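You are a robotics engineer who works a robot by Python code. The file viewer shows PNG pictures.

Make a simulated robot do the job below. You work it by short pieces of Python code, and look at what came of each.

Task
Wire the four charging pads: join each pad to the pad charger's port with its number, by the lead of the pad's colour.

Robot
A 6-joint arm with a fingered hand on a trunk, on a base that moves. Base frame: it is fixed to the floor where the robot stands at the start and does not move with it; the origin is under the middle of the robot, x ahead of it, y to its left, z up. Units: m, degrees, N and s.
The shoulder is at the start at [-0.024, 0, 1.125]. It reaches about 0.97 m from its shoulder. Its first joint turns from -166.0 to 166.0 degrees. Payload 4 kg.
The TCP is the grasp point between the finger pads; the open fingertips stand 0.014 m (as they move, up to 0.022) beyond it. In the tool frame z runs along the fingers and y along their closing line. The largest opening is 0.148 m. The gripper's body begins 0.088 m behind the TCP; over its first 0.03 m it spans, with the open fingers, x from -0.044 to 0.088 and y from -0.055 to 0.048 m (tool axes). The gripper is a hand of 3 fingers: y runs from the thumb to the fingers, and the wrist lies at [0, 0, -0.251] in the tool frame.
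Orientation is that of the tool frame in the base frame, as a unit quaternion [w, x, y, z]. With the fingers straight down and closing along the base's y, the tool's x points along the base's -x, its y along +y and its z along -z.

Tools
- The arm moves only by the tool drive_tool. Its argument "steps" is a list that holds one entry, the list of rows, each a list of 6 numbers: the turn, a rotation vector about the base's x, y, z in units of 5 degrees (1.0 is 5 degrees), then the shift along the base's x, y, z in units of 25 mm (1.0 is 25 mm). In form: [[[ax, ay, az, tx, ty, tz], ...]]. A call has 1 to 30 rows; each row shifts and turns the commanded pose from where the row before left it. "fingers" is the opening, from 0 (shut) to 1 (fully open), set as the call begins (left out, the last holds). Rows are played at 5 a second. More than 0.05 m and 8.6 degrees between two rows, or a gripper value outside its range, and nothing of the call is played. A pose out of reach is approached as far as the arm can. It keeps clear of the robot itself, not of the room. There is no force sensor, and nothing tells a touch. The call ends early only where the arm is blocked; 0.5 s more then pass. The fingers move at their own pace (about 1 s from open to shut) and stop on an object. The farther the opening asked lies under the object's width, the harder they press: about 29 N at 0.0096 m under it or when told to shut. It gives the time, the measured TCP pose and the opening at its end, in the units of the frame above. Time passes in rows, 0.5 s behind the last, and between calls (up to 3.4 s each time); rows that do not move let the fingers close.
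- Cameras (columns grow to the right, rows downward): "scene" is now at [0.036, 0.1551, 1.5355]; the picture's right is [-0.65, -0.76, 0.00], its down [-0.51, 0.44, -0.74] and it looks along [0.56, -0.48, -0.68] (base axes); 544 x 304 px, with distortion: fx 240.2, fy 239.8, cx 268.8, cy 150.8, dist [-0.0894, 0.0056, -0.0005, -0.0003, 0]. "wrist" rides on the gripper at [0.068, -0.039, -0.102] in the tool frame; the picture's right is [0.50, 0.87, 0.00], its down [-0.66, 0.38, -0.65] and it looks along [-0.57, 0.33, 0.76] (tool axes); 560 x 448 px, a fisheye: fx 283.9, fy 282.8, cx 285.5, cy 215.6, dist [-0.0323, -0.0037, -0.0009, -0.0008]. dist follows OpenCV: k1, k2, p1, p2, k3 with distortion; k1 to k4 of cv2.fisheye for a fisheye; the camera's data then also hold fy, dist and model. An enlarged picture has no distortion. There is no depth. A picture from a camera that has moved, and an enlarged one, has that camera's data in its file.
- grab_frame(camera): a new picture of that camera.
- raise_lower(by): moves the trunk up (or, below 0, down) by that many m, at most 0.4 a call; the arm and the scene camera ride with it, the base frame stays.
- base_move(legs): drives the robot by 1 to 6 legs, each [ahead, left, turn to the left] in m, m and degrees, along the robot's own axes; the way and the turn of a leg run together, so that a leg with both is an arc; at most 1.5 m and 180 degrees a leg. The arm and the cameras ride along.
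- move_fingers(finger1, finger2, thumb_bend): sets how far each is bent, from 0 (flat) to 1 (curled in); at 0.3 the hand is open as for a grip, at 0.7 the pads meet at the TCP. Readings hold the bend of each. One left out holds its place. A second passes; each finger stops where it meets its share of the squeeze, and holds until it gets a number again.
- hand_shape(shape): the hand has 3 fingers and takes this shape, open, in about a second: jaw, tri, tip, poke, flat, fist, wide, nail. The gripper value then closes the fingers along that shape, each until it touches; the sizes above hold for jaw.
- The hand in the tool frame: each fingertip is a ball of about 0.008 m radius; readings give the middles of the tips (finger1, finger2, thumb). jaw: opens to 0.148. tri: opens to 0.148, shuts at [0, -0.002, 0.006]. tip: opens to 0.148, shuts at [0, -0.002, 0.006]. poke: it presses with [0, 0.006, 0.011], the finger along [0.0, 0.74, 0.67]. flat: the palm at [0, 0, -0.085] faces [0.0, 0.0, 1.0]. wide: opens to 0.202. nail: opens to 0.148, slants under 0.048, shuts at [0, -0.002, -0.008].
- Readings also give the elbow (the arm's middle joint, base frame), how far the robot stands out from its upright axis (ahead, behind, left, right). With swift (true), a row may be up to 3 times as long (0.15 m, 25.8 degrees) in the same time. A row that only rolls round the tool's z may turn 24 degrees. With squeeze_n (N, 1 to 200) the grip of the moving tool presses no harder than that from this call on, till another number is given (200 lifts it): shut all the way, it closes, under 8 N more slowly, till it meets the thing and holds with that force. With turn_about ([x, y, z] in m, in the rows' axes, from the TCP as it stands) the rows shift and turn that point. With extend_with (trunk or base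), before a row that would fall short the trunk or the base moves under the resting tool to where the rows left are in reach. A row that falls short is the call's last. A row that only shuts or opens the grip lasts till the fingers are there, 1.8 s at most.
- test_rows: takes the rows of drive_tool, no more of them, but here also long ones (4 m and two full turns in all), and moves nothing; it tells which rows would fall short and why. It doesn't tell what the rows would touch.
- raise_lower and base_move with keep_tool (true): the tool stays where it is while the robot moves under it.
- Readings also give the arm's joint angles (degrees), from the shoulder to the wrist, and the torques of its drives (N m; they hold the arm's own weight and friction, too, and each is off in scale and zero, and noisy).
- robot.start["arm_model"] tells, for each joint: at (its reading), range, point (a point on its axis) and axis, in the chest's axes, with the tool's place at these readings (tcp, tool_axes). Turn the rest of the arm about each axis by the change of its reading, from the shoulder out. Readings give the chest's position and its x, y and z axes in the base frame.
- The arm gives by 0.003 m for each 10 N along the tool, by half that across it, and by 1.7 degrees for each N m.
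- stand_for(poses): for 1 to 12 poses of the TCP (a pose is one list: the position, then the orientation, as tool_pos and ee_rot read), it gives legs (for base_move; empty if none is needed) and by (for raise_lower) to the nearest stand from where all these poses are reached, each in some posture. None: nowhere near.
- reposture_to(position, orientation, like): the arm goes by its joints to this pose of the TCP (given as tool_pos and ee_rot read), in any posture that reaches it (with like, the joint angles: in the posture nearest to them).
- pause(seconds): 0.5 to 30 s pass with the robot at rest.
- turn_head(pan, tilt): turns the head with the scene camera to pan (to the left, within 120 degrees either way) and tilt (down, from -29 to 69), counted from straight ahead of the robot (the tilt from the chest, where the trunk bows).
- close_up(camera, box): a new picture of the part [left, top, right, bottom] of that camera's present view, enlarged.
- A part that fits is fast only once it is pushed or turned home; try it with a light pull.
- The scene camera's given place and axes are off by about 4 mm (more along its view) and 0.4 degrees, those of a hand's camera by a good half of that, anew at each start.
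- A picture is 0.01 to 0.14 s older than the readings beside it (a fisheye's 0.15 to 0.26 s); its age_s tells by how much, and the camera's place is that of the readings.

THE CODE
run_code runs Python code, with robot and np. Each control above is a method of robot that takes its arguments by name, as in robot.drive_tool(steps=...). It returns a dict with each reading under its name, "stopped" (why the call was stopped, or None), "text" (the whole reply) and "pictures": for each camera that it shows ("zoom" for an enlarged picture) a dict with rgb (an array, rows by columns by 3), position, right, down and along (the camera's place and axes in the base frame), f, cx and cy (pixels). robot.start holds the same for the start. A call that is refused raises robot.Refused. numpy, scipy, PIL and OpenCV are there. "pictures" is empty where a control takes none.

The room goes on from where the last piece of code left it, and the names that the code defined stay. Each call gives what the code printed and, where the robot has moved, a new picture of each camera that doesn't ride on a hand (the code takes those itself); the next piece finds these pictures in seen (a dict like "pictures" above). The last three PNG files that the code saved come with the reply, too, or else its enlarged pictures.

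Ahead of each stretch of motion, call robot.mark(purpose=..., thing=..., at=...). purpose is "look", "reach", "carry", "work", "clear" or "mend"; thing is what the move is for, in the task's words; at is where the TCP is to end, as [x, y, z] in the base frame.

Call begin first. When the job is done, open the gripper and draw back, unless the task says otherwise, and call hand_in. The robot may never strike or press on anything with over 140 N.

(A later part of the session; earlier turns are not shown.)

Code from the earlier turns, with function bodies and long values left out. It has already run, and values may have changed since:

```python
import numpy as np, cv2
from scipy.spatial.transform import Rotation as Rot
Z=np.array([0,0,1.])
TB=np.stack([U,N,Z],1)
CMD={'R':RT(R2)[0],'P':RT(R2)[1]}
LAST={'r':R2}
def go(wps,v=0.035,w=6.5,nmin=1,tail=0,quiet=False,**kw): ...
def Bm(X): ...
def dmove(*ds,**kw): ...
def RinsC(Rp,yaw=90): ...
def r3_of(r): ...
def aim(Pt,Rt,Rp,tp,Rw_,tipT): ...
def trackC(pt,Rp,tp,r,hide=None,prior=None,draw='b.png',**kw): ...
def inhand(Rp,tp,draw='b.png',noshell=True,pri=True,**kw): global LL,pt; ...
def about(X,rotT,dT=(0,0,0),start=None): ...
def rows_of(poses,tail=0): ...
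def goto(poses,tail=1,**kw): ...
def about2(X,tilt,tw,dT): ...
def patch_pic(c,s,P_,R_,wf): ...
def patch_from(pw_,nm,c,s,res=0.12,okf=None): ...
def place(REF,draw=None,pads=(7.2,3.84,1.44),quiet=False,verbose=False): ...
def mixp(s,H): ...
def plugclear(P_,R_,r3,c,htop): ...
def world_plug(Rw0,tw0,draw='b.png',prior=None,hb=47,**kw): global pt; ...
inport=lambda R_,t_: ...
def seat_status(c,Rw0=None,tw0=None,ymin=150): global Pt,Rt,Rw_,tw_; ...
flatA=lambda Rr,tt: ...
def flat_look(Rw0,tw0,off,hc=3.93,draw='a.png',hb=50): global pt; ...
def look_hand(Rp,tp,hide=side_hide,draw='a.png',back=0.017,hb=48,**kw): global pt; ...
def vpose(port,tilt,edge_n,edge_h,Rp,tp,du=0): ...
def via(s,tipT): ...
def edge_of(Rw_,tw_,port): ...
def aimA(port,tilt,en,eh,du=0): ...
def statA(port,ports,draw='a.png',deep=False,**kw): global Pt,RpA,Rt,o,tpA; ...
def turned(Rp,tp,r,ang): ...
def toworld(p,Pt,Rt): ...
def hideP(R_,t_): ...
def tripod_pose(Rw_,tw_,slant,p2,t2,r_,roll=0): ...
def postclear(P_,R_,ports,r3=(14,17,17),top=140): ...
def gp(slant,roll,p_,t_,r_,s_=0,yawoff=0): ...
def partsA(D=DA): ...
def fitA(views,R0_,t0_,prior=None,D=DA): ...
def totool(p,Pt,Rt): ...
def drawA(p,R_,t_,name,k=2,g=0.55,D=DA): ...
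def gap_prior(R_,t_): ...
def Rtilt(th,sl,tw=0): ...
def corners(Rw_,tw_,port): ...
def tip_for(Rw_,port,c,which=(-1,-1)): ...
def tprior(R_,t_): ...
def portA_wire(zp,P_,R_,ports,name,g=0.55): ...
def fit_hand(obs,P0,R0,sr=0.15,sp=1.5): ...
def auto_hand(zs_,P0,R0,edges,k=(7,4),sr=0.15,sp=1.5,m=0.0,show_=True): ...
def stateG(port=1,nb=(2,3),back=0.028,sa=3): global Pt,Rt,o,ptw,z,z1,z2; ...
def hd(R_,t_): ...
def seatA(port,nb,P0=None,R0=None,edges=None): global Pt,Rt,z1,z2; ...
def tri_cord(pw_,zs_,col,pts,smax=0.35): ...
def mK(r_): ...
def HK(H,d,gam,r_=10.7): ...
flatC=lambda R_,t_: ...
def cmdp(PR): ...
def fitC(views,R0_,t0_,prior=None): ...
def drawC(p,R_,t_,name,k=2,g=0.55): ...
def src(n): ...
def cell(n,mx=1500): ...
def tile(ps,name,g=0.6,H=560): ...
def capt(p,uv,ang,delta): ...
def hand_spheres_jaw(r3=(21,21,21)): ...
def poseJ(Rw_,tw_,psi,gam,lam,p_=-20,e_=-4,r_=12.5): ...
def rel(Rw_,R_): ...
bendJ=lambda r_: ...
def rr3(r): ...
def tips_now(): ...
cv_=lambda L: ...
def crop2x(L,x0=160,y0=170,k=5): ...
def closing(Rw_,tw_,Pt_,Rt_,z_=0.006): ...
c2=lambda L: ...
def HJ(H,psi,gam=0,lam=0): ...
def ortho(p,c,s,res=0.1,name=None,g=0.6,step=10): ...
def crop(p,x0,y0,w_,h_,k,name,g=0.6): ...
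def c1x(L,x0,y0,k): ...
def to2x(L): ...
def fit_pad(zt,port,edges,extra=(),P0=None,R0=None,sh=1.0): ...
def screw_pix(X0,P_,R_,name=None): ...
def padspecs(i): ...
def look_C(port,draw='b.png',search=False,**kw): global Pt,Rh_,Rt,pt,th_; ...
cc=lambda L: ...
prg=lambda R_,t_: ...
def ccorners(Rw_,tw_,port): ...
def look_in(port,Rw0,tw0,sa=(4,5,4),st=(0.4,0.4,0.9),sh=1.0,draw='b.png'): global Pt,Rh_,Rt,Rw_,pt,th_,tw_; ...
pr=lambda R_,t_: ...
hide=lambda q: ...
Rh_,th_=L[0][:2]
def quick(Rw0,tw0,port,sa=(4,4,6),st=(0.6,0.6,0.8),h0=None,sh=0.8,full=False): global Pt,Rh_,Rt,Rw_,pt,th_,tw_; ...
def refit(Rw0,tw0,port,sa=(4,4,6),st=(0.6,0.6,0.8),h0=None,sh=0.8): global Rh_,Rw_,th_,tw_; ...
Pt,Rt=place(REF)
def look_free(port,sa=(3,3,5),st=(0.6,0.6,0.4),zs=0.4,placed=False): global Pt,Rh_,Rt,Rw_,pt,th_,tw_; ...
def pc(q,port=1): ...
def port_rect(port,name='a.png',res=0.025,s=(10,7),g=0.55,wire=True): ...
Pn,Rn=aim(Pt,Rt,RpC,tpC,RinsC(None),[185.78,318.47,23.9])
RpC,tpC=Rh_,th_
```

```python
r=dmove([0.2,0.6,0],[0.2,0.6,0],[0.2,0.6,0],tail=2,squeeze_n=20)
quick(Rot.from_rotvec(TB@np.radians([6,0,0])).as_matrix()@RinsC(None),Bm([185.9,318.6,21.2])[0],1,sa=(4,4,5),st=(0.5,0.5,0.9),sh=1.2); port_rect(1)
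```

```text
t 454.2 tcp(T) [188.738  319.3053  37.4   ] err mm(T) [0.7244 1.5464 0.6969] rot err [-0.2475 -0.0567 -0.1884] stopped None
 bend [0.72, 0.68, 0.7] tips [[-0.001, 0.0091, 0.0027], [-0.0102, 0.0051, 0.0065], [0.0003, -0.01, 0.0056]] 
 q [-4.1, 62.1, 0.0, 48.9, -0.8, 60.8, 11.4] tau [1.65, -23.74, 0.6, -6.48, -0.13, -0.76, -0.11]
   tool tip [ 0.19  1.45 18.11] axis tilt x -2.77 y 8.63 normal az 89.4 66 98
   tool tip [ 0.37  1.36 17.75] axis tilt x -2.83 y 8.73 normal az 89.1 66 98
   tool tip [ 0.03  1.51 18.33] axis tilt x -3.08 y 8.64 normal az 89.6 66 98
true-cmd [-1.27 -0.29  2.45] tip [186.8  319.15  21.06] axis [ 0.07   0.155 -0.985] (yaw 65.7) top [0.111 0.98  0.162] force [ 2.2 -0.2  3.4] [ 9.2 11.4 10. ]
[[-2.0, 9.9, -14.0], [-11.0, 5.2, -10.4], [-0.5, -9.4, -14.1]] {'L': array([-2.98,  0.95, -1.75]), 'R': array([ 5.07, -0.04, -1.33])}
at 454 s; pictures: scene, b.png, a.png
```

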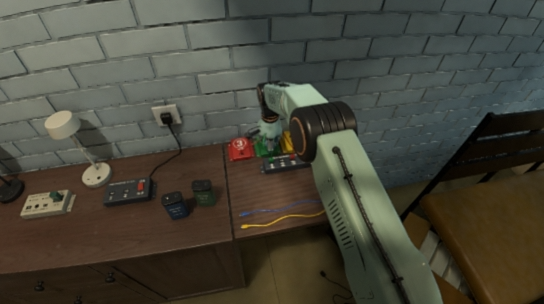

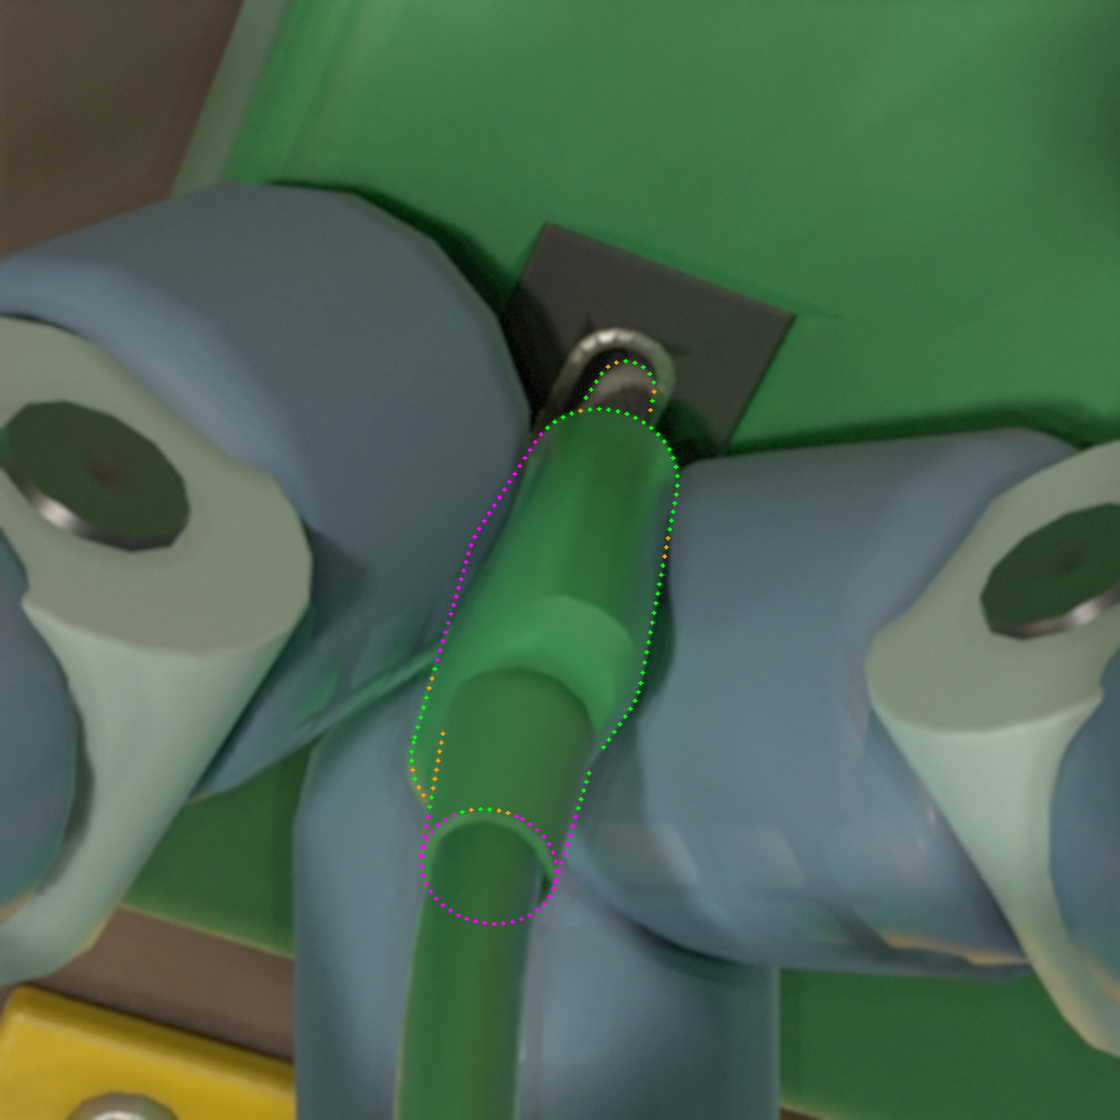

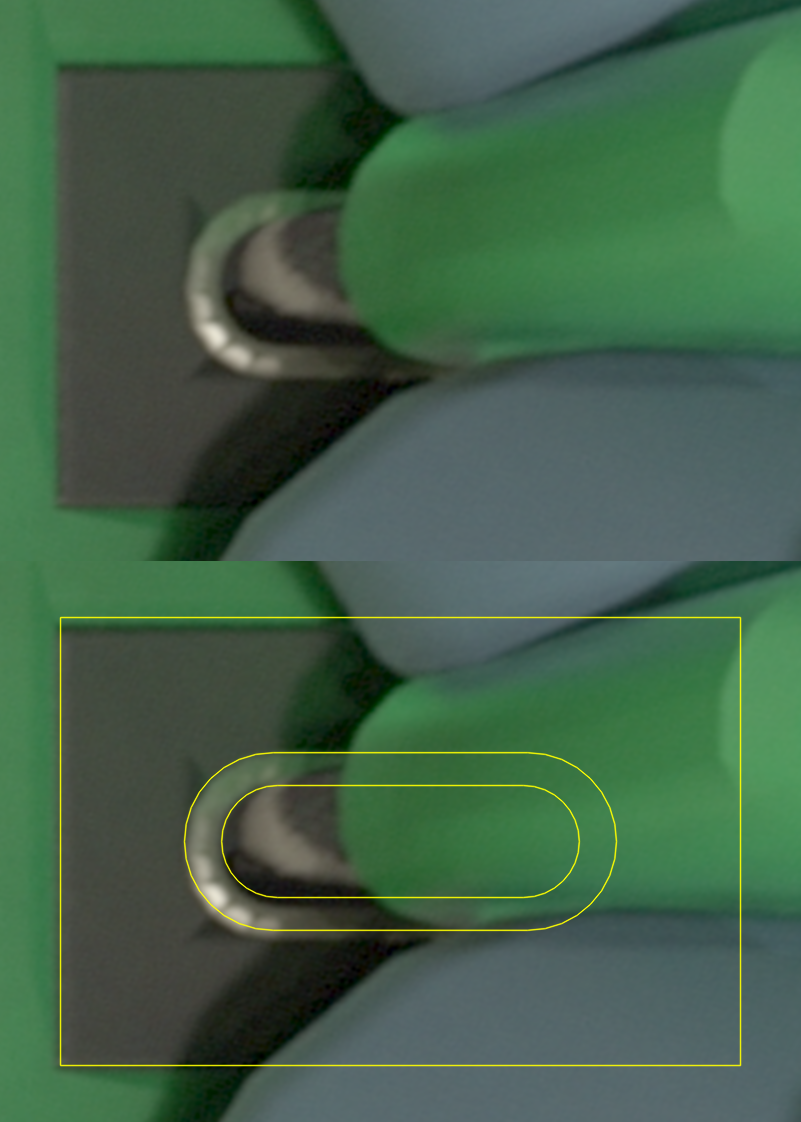

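```python
X=Pt+Rt@th_
ps=[about2(X,(0,0),1.5,[0.3,0.4,0]),about2(X,(0,0),3.2,[0.7,0.9,0]),about2(X,(0,0),5.0,[1.1,1.4,0]),about2(X,(0,0),6.5,[1.5,1.8,0])]
r=goto(ps,tail=2)
quick(RinsC(None),Bm([185.9,318.6,20.8])[0],1,sa=(4,4,5),st=(0.5,0.5,0.9),sh=1.2); port_rect(1)
```

```text
t 455.9 tcp(T) [190.1164 321.2952  37.4   ] err mm(T) [0.4113 1.7318 0.6969] rot err [ 0.0099 -0.1657 -0.4277] stopped None
 bend [0.73, 0.69, 0.68] tips [[-0.0005, 0.0089, 0.0019], [-0.0102, 0.0051, 0.0065], [-0.0004, -0.0101, 0.0047]] 
 q [-3.9, 62.2, 0.0, 48.8, -0.6, 60.6, 5.0] tau [1.12, -25.57, 0.39, -6.08, 0.04, -0.38, -0.11]
   tool tip [ 1.66  0.92 18.52] axis tilt x 2.18 y 5.89 normal az 92.6 91 143
   tool tip [ 1.79  0.82 18.21] axis tilt x 2.05 y 5.94 normal az 92.6 83 131
   tool tip [ 1.98  0.69 17.74] axis tilt x 1.75 y 5.99 normal az 92.1 66 99
true-cmd [-0.89 -1.51  2.59] tip [187.24 319.24  20.78] axis [-0.033  0.116 -0.993] (yaw 105.8) top [0.06  0.992 0.114] force [ 0.4 -0.1  1.6] [ 8.9 11.4 10.1]
[[-1.1, 9.7, -15.8], [-11.2, 5.9, -12.0], [-1.9, -9.5, -14.9]] {'L': array([-2.55,  0.77, -1.66]), 'R': array([ 5.54,  0.31, -1.98])}
at 457 s; pictures: scene, b.png, a.png
```

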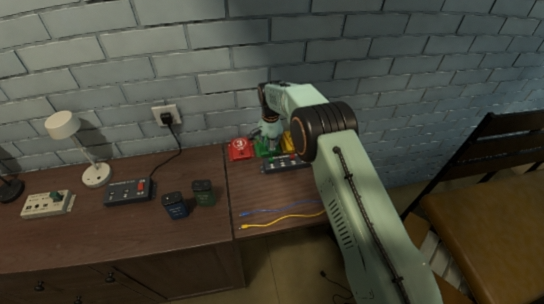

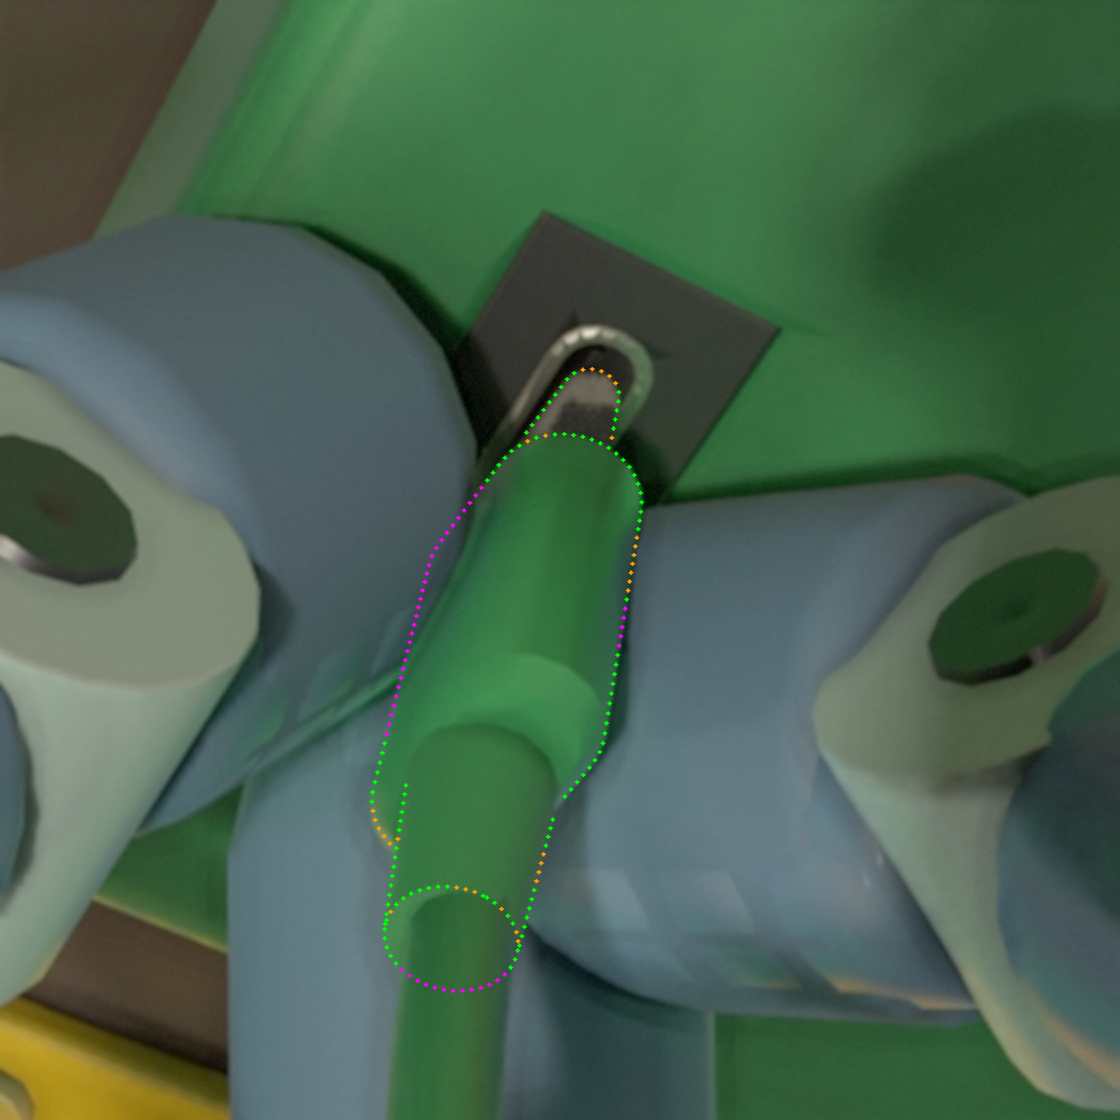

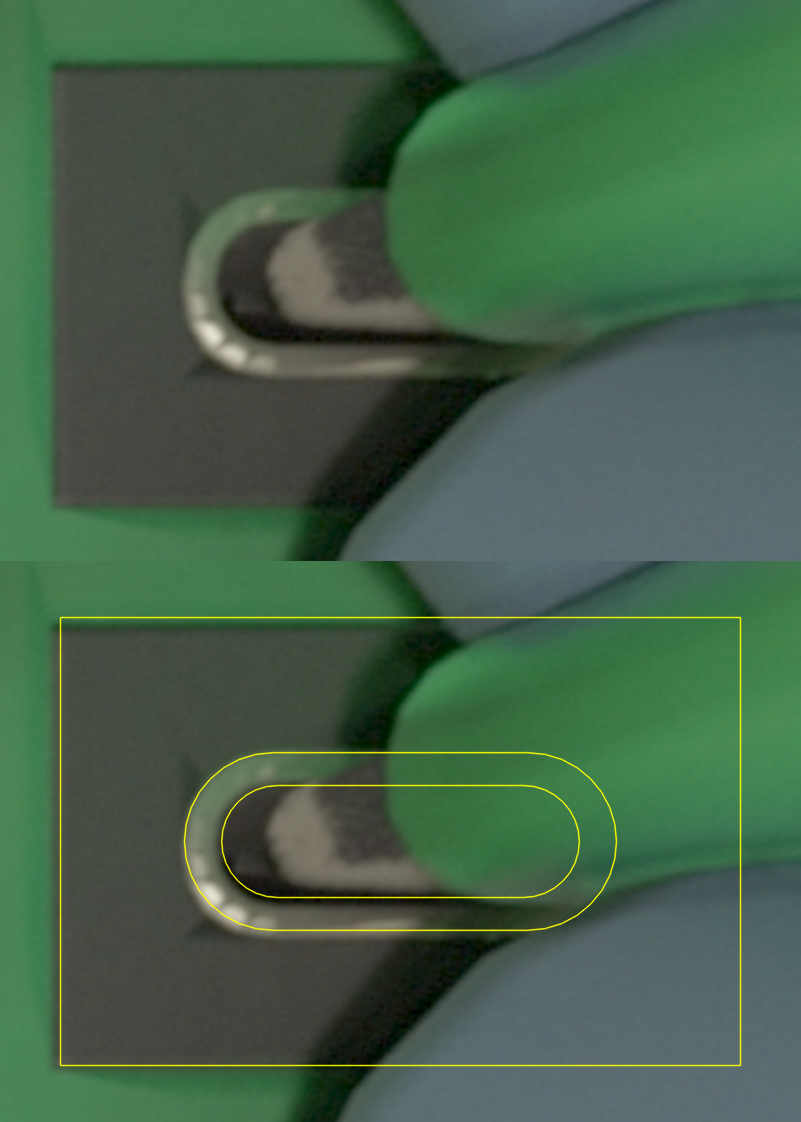

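```python
X=Bm([186.5,318.9,22.1])[0]
ps=[about2(X,(-1,0),1.0,[-0.4,0.2,0]),about2(X,(-2,0),2.2,[-0.8,0.4,-0.2]),about2(X,(-3,0),3.5,[-1.1,0.5,-0.5]),about2(X,(-3,0),3.5,[-1.2,0.6,-1.0])]
r=goto(ps,tail=2)
quick(RinsC(None),Bm([185.8,318.6,21.0])[0],1,sa=(4,4,5),st=(0.5,0.5,0.9),sh=0.6); port_rect(1)
```

```text
t 458.8 tcp(T) [188.9049 322.1797  38.    ] err mm(T) [0.4076 0.9739 2.2762] rot err [-0.0392  0.0186 -0.4176] stopped None
 bend [0.73, 0.69, 0.69] tips [[-0.0023, 0.0081, 0.0024], [-0.0098, 0.0014, 0.0058], [0.0002, -0.0097, 0.0061]] 
 q [-3.9, 66.1, 0.0, 40.5, -0.5, 68.0, 1.3] tau [-0.22, -23.63, 0.22, -5.4, 0.39, -0.67, -0.01]
   tool tip [ 1.44 -0.32 17.33] axis tilt x 0.22 y 2.47 normal az 91.3 84 107
   tool tip [ 1.44 -0.32 17.33] axis tilt x 0.22 y 2.47 normal az 91.3 84 107
   tool tip [ 1.44 -0.32 17.34] axis tilt x 0.22 y 2.47 normal az 91.3 84 107
true-cmd [-0.27 -1.24  2.76] tip [186.85 318.94  21.17] axis [-0.003  0.006 -1.   ] (yaw 114.7) top [-0.024  1.     0.006] force [0.7 1.8 4.8] [8.4 9.9 9.7]
[[-3.5, 9.1, -14.6], [-11.1, 2.5, -11.5], [-1.4, -8.9, -11.6]] {'L': array([-2.95,  0.14, -1.42]), 'R': array([ 5.16,  0.34, -1.44])}
at 459 s; pictures: scene, b.png, a.png
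```

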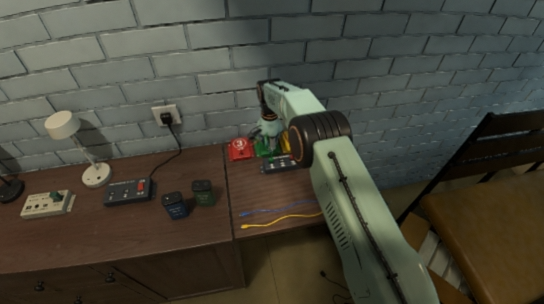

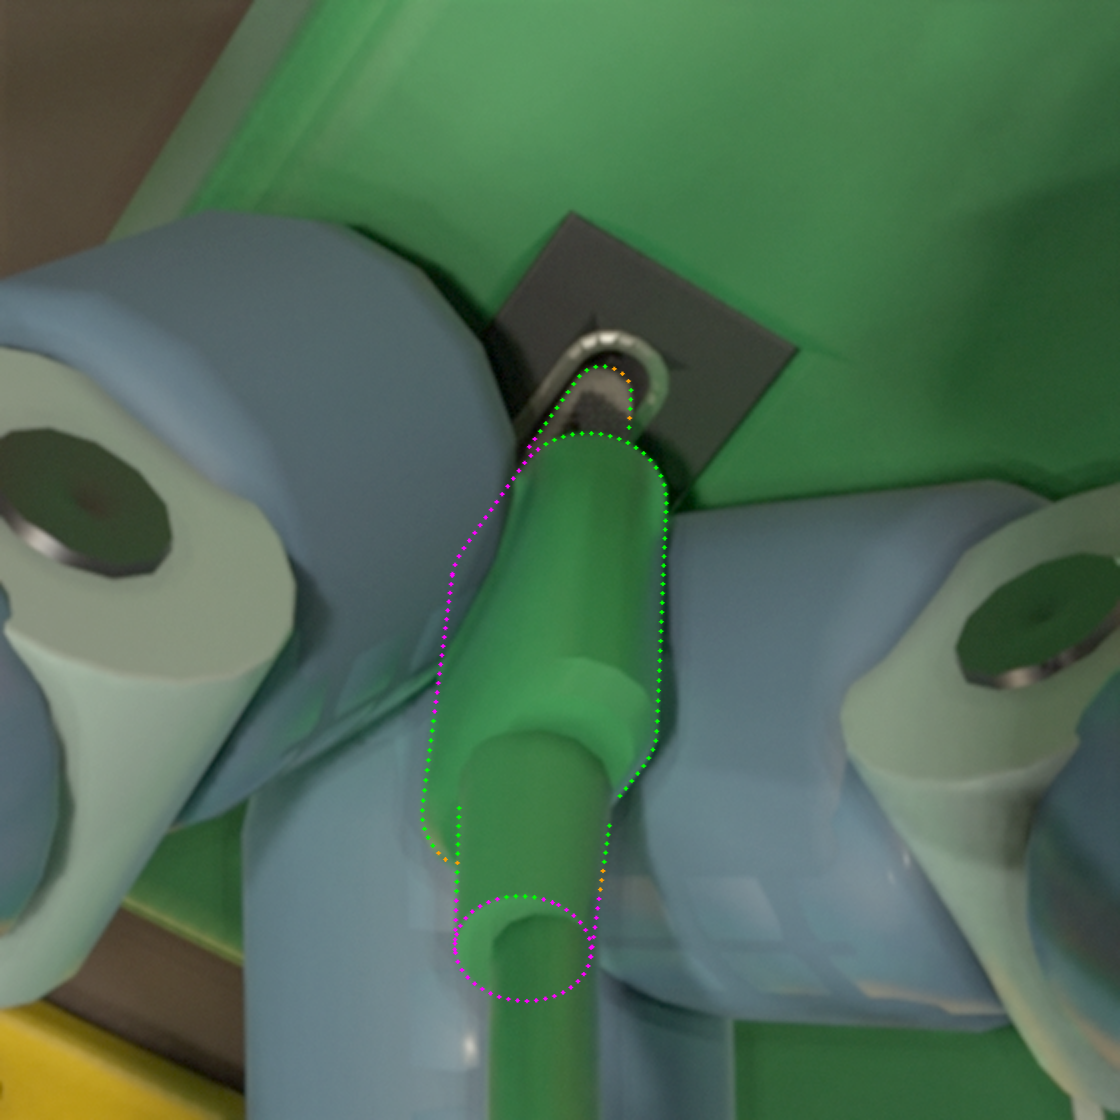

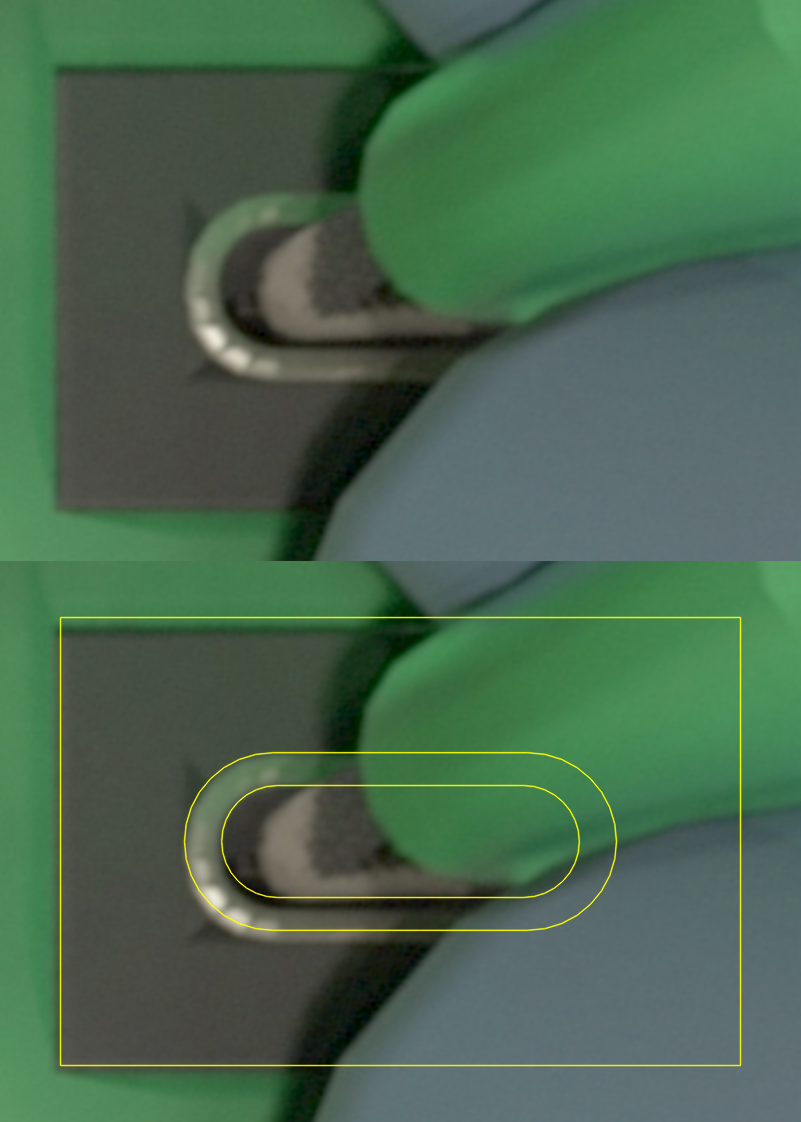

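```python
r=dmove([-0.35,0,0],[-0.35,0,0],[-0.35,0,0],tail=2)
quick(RinsC(None),Bm([185.7,318.6,20.6])[0],1,sa=(4,4,5),st=(0.5,0.5,0.9),sh=0.8); port_rect(1)
```

```text
t 459.9 tcp(T) [189.1412 322.7748  38.4   ] err mm(T) [1.694  1.569  2.6762] rot err [ 0.1216  0.0483 -0.3275] stopped None
 bend [0.73, 0.69, 0.69] tips [[-0.0023, 0.0081, 0.0024], [-0.0098, 0.0014, 0.0058], [0.0002, -0.0097, 0.0061]] 
 q [-4.0, 66.1, 0.0, 40.5, -0.6, 67.9, 1.4] tau [-0.9, -22.36, 0.45, -4.92, 0.74, -0.51, -0.08]
   tool tip [ 0.85 -0.64 17.31] axis tilt x -2.04 y -0.21 normal az 92.0 82 107
   tool tip [ 0.83 -0.6  17.63] axis tilt x -1.21 y -0.64 normal az 92.5 87 128
   tool tip [ 0.82 -0.61 17.4 ] axis tilt x -1.92 y -0.26 normal az 92.2 79 103
true-cmd [ 0.21 -0.98  2.64] tip [186.88 318.95  21.08] axis [ 0.038 -0.037 -0.999] (yaw -43.8) top [-0.012  0.999 -0.037] force [-0.4  2.7  5.9] [8.4 9.9 9.7]
[[-3.4, 8.8, -14.8], [-11.0, 2.4, -11.1], [-1.4, -9.1, -11.1]] {'L': array([-2.93,  0.2 , -1.67]), 'R': array([ 5.18,  0.31, -1.36])}
at 460 s; pictures: scene, b.png, a.png
```

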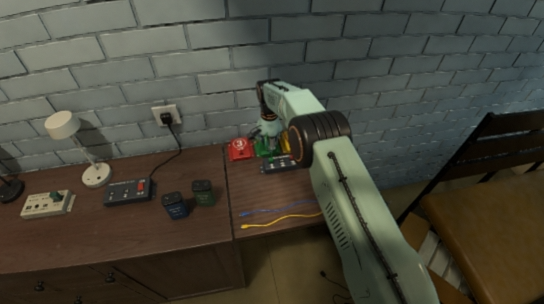

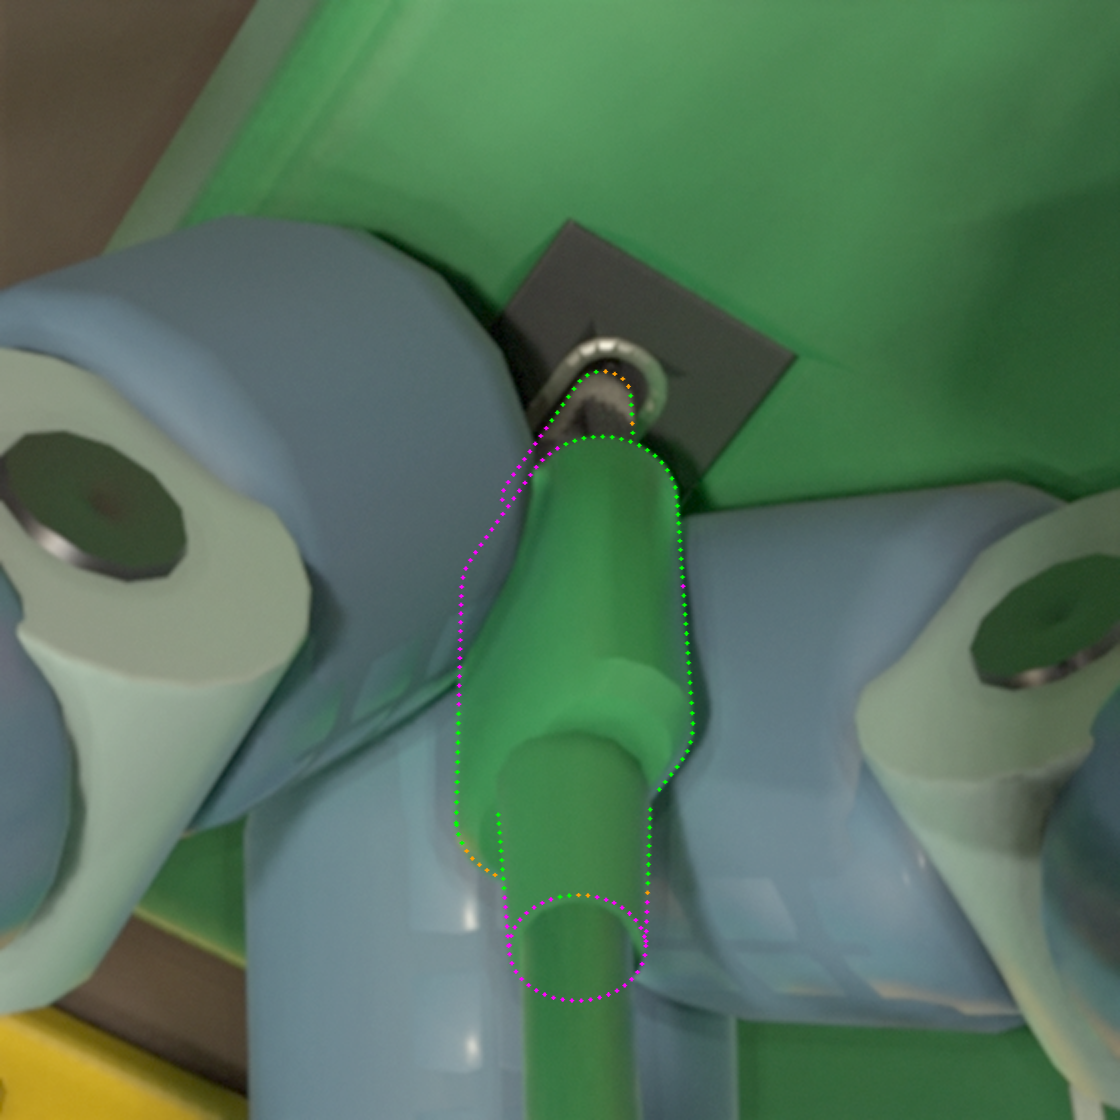

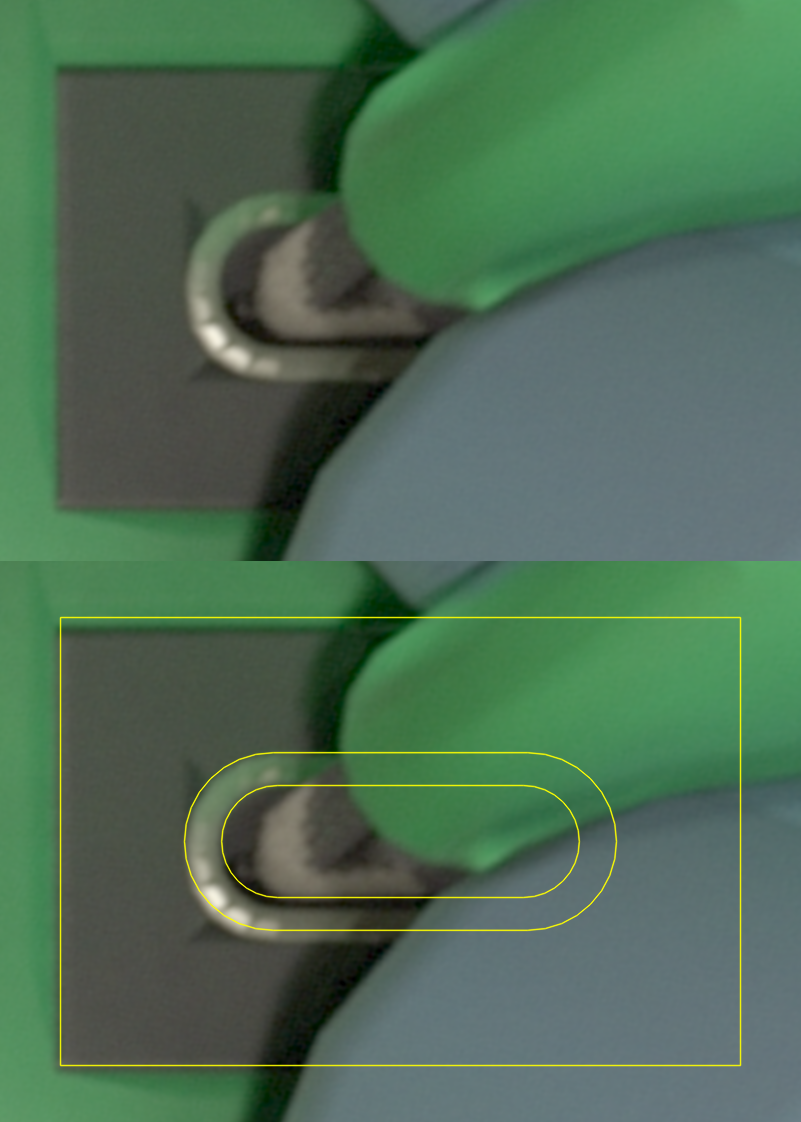

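```python
X=Bm([190.5,318.6,22.1])[0]
ps=[about2(X,(0,1.5),-0.3,[-0.1,0,0.6]),about2(X,(0,3.2),-0.6,[-0.3,-0.1,1.1]),about2(X,(0,4.8),-0.8,[-0.5,-0.2,1.3]),about2(X,(0,6),-0.8,[-0.7,-0.2,1.2])]
r=goto(ps,tail=2)
quick(Rot.from_rotvec(TB@np.radians([0,3,0])).as_matrix()@RinsC(None),Bm([185.9,318.6,21.4])[0],1,sa=(4,4,5),st=(0.5,0.5,0.9),sh=0.6); port_rect(1)
```

```text
t 461.2 tcp(T) [190.265  322.1772  38.5   ] err mm(T) [1.7797 1.1558 1.3677] rot err [-0.0543 -0.1394 -0.2251] stopped None
 bend [0.73, 0.69, 0.69] tips [[-0.0017, 0.0091, 0.0029], [-0.0098, 0.0014, 0.0058], [0.0002, -0.0097, 0.0061]] 
 q [-1.8, 65.6, 0.0, 41.5, 6.2, 67.3, -2.8] tau [0.54, -24.89, -0.11, -6.22, 0.44, -0.41, -0.03]
   tool tip [ 0.94 -0.29 18.02] axis tilt x -1.02 y 0.34 normal az 92.2 76 112
   tool tip [ 0.94 -0.29 18.03] axis tilt x -1.01 y 0.33 normal az 92.2 76 112
   tool tip [ 0.94 -0.29 18.03] axis tilt x -1.02 y 0.34 normal az 92.2 76 112
true-cmd [-0.13 -1.09  2.27] tip [185.64 318.95  21.59] axis [-0.082 -0.03  -0.996] (yaw -160.0) top [ 0.002  1.    -0.03 ] force [0.1 1.1 1.7] [9.3 9.9 9.7]
[[-2.5, 9.6, -15.0], [-10.9, 2.2, -12.0], [-1.3, -9.3, -12.0]] {'L': array([-4.15,  0.27, -0.68]), 'R': array([ 3.93,  0.23, -1.34])}
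at 461 s; pictures: scene, b.png, a.png
```

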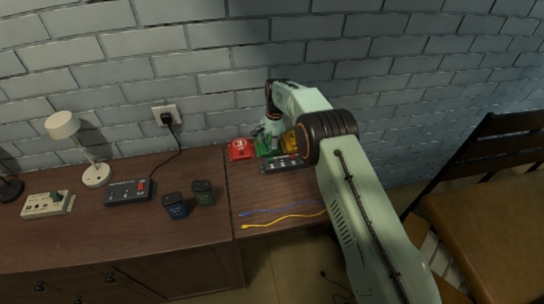

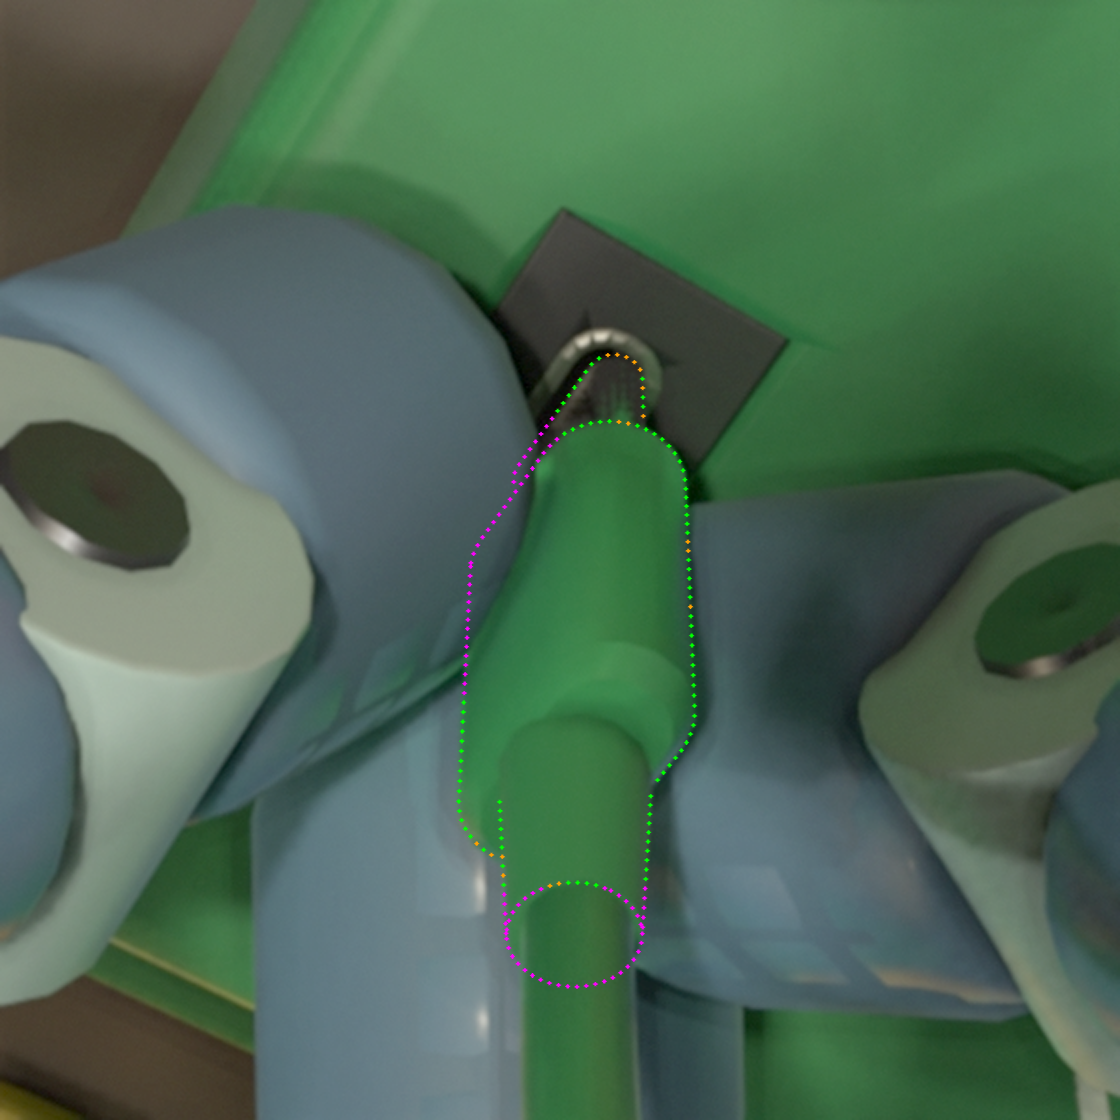

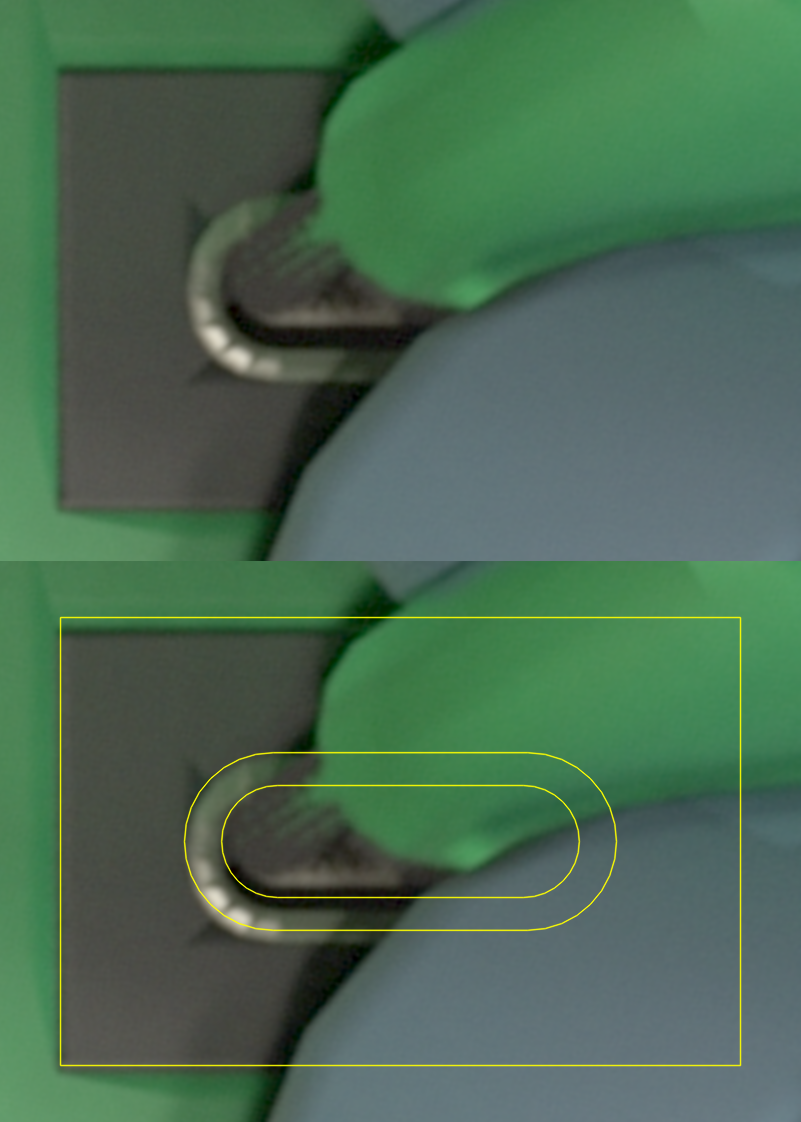

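```python
X=Bm([185.5,318.8,22.0])[0]
ps=[about2(X,(0,-0.5),0,[0.1,-0.25,0]),about2(X,(0,-1.0),0,[0.2,-0.45,-0.3]),about2(X,(0,-1.5),0,[0.2,-0.5,-0.9])]
r=goto(ps,tail=2)
quick(Rot.from_rotvec(TB@np.radians([0,3,0])).as_matrix()@RinsC(None),Bm([185.7,318.6,21.0])[0],1,sa=(3,3,4),st=(0.5,0.5,0.9),sh=0.6); port_rect(1)
```

```text
t 462.3 tcp(T) [190.0817 322.4349  38.1   ] err mm(T) [1.853  1.9135 1.799 ] rot err [ 0.0265 -0.107  -0.3641] stopped None
 bend [0.73, 0.69, 0.69] tips [[-0.0021, 0.0076, 0.0034], [-0.0093, 0.0019, 0.0058], [-0.0004, -0.0106, 0.0064]] 
 q [-2.4, 65.6, 0.0, 41.6, 4.4, 67.1, -1.5] tau [-0.25, -24.1, 0.08, -5.14, 0.42, -0.31, -0.07]
   tool tip [ 1.41 -0.82 17.72] axis tilt x 0.41 y 1.02 normal az 91.5 82 112
   tool tip [ 1.42 -0.82 17.71] axis tilt x 0.40 y 1.02 normal az 91.5 82 112
   tool tip [ 1.42 -0.82 17.72] axis tilt x 0.42 y 1.01 normal az 91.5 82 112
true-cmd [-0.21 -0.08  2.69] tip [185.33 318.98  21.47] axis [-0.082 -0.016 -0.997] (yaw -169.0) top [-0.007  1.    -0.015] force [-0.6  1.6  3.8] [ 7.9  9.5 10.6]
[[-3.2, 8.8, -14.2], [-10.5, 3.2, -11.9], [-2.0, -9.5, -11.5]] {'L': array([-4.46,  0.26, -0.8 ]), 'R': array([ 3.62,  0.31, -1.46])}
at 462 s; pictures: scene, b.png, a.png
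```

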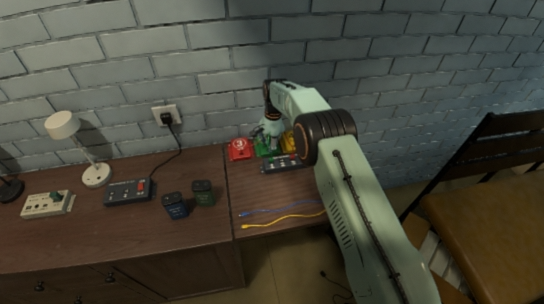

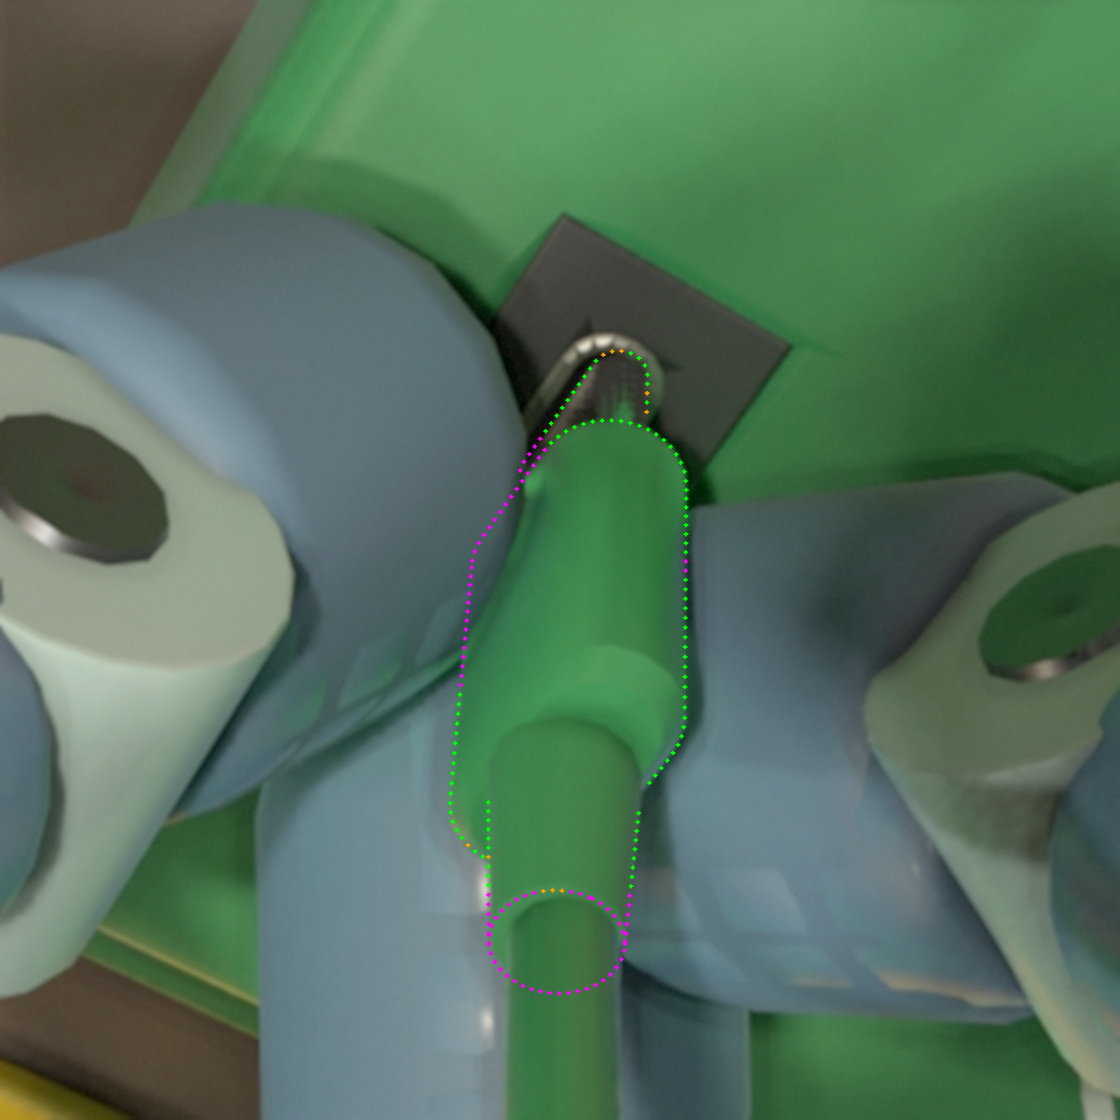

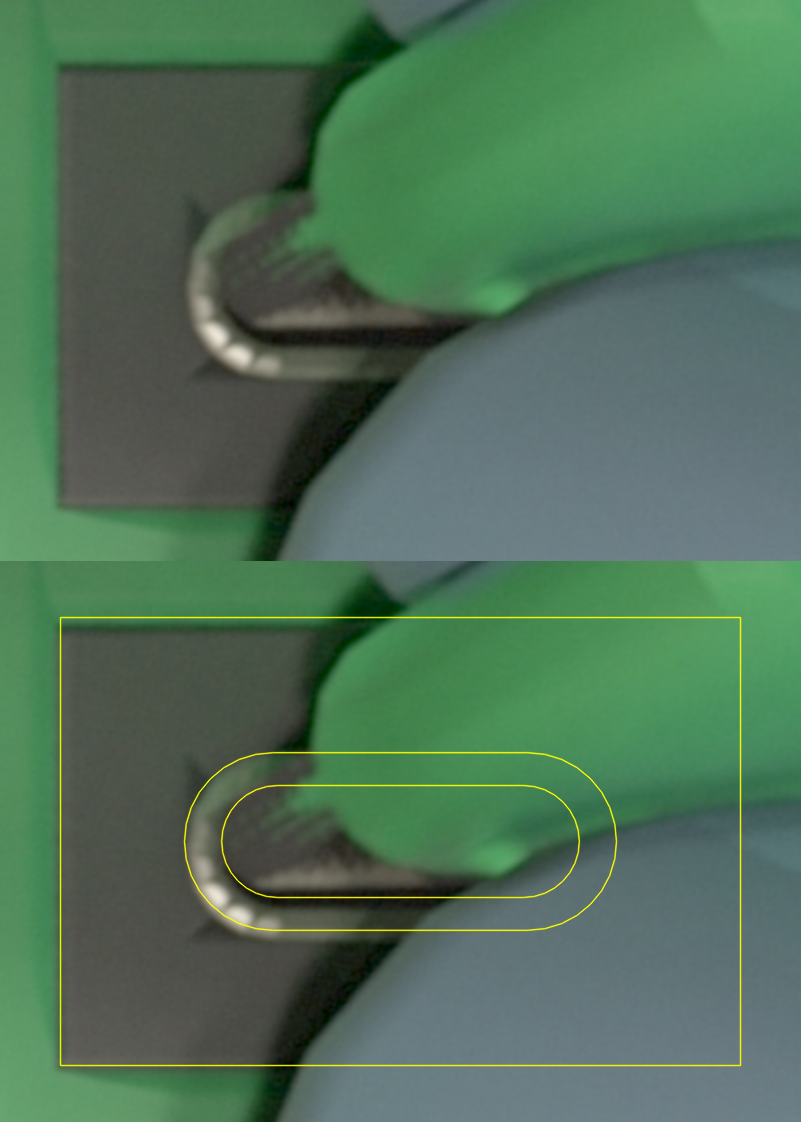

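```python
X=Bm([185.4,318.9,21.9])[0]
ps=[about2(X,(-0.7,-0.4),0,[0.1,-0.4,0.3]),about2(X,(-1.4,-0.8),0,[0.25,-0.8,0.4]),about2(X,(-2,-1.2),0,[0.4,-1.2,0.3])]
r=goto(ps,tail=2)
quick(Rot.from_rotvec(TB@np.radians([0,3,0])).as_matrix()@RinsC(None),Bm([185.7,318.6,21.0])[0],1,sa=(3,3,4),st=(0.5,0.5,0.9),sh=0.6); port_rect(1)
```

```text
t 463.5 tcp(T) [189.7393 320.1343  37.2   ] err mm(T) [1.4687 0.2162 0.6119] rot err [-0.0432 -0.2534 -0.3257] stopped None
 bend [0.73, 0.69, 0.7] tips [[-0.0016, 0.0089, 0.0018], [-0.0089, 0.0032, 0.0055], [-0.0002, -0.0096, 0.0059]] 
 q [-2.8, 68.4, 0.0, 35.6, 3.0, 72.3, -0.2] tau [0.65, -23.32, 0.33, -5.05, 0.22, 0.03, -0.11]
   tool tip [ 1.52  0.84 18.25] axis tilt x 1.52 y 3.21 normal az 91.6 77 125
   tool tip [ 1.52  0.84 18.25] axis tilt x 1.51 y 3.23 normal az 91.6 76 125
   tool tip [ 1.52  0.84 18.24] axis tilt x 1.51 y 3.23 normal az 91.6 76 125
true-cmd [-0.8  -0.52  2.46] tip [185.   318.92  20.89] axis [-0.079 -0.014 -0.997] (yaw -169.7) top [-0.003  1.    -0.014] force [-1.6  0.   3.3] [9.  9.5 9.6]
[[-2.4, 9.0, -16.0], [-10.0, 3.4, -12.9], [-1.6, -9.7, -13.0]] {'L': array([-4.79,  0.21, -1.39]), 'R': array([ 3.3 ,  0.23, -2.03])}
at 463 s; pictures: scene, b.png, a.png
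```

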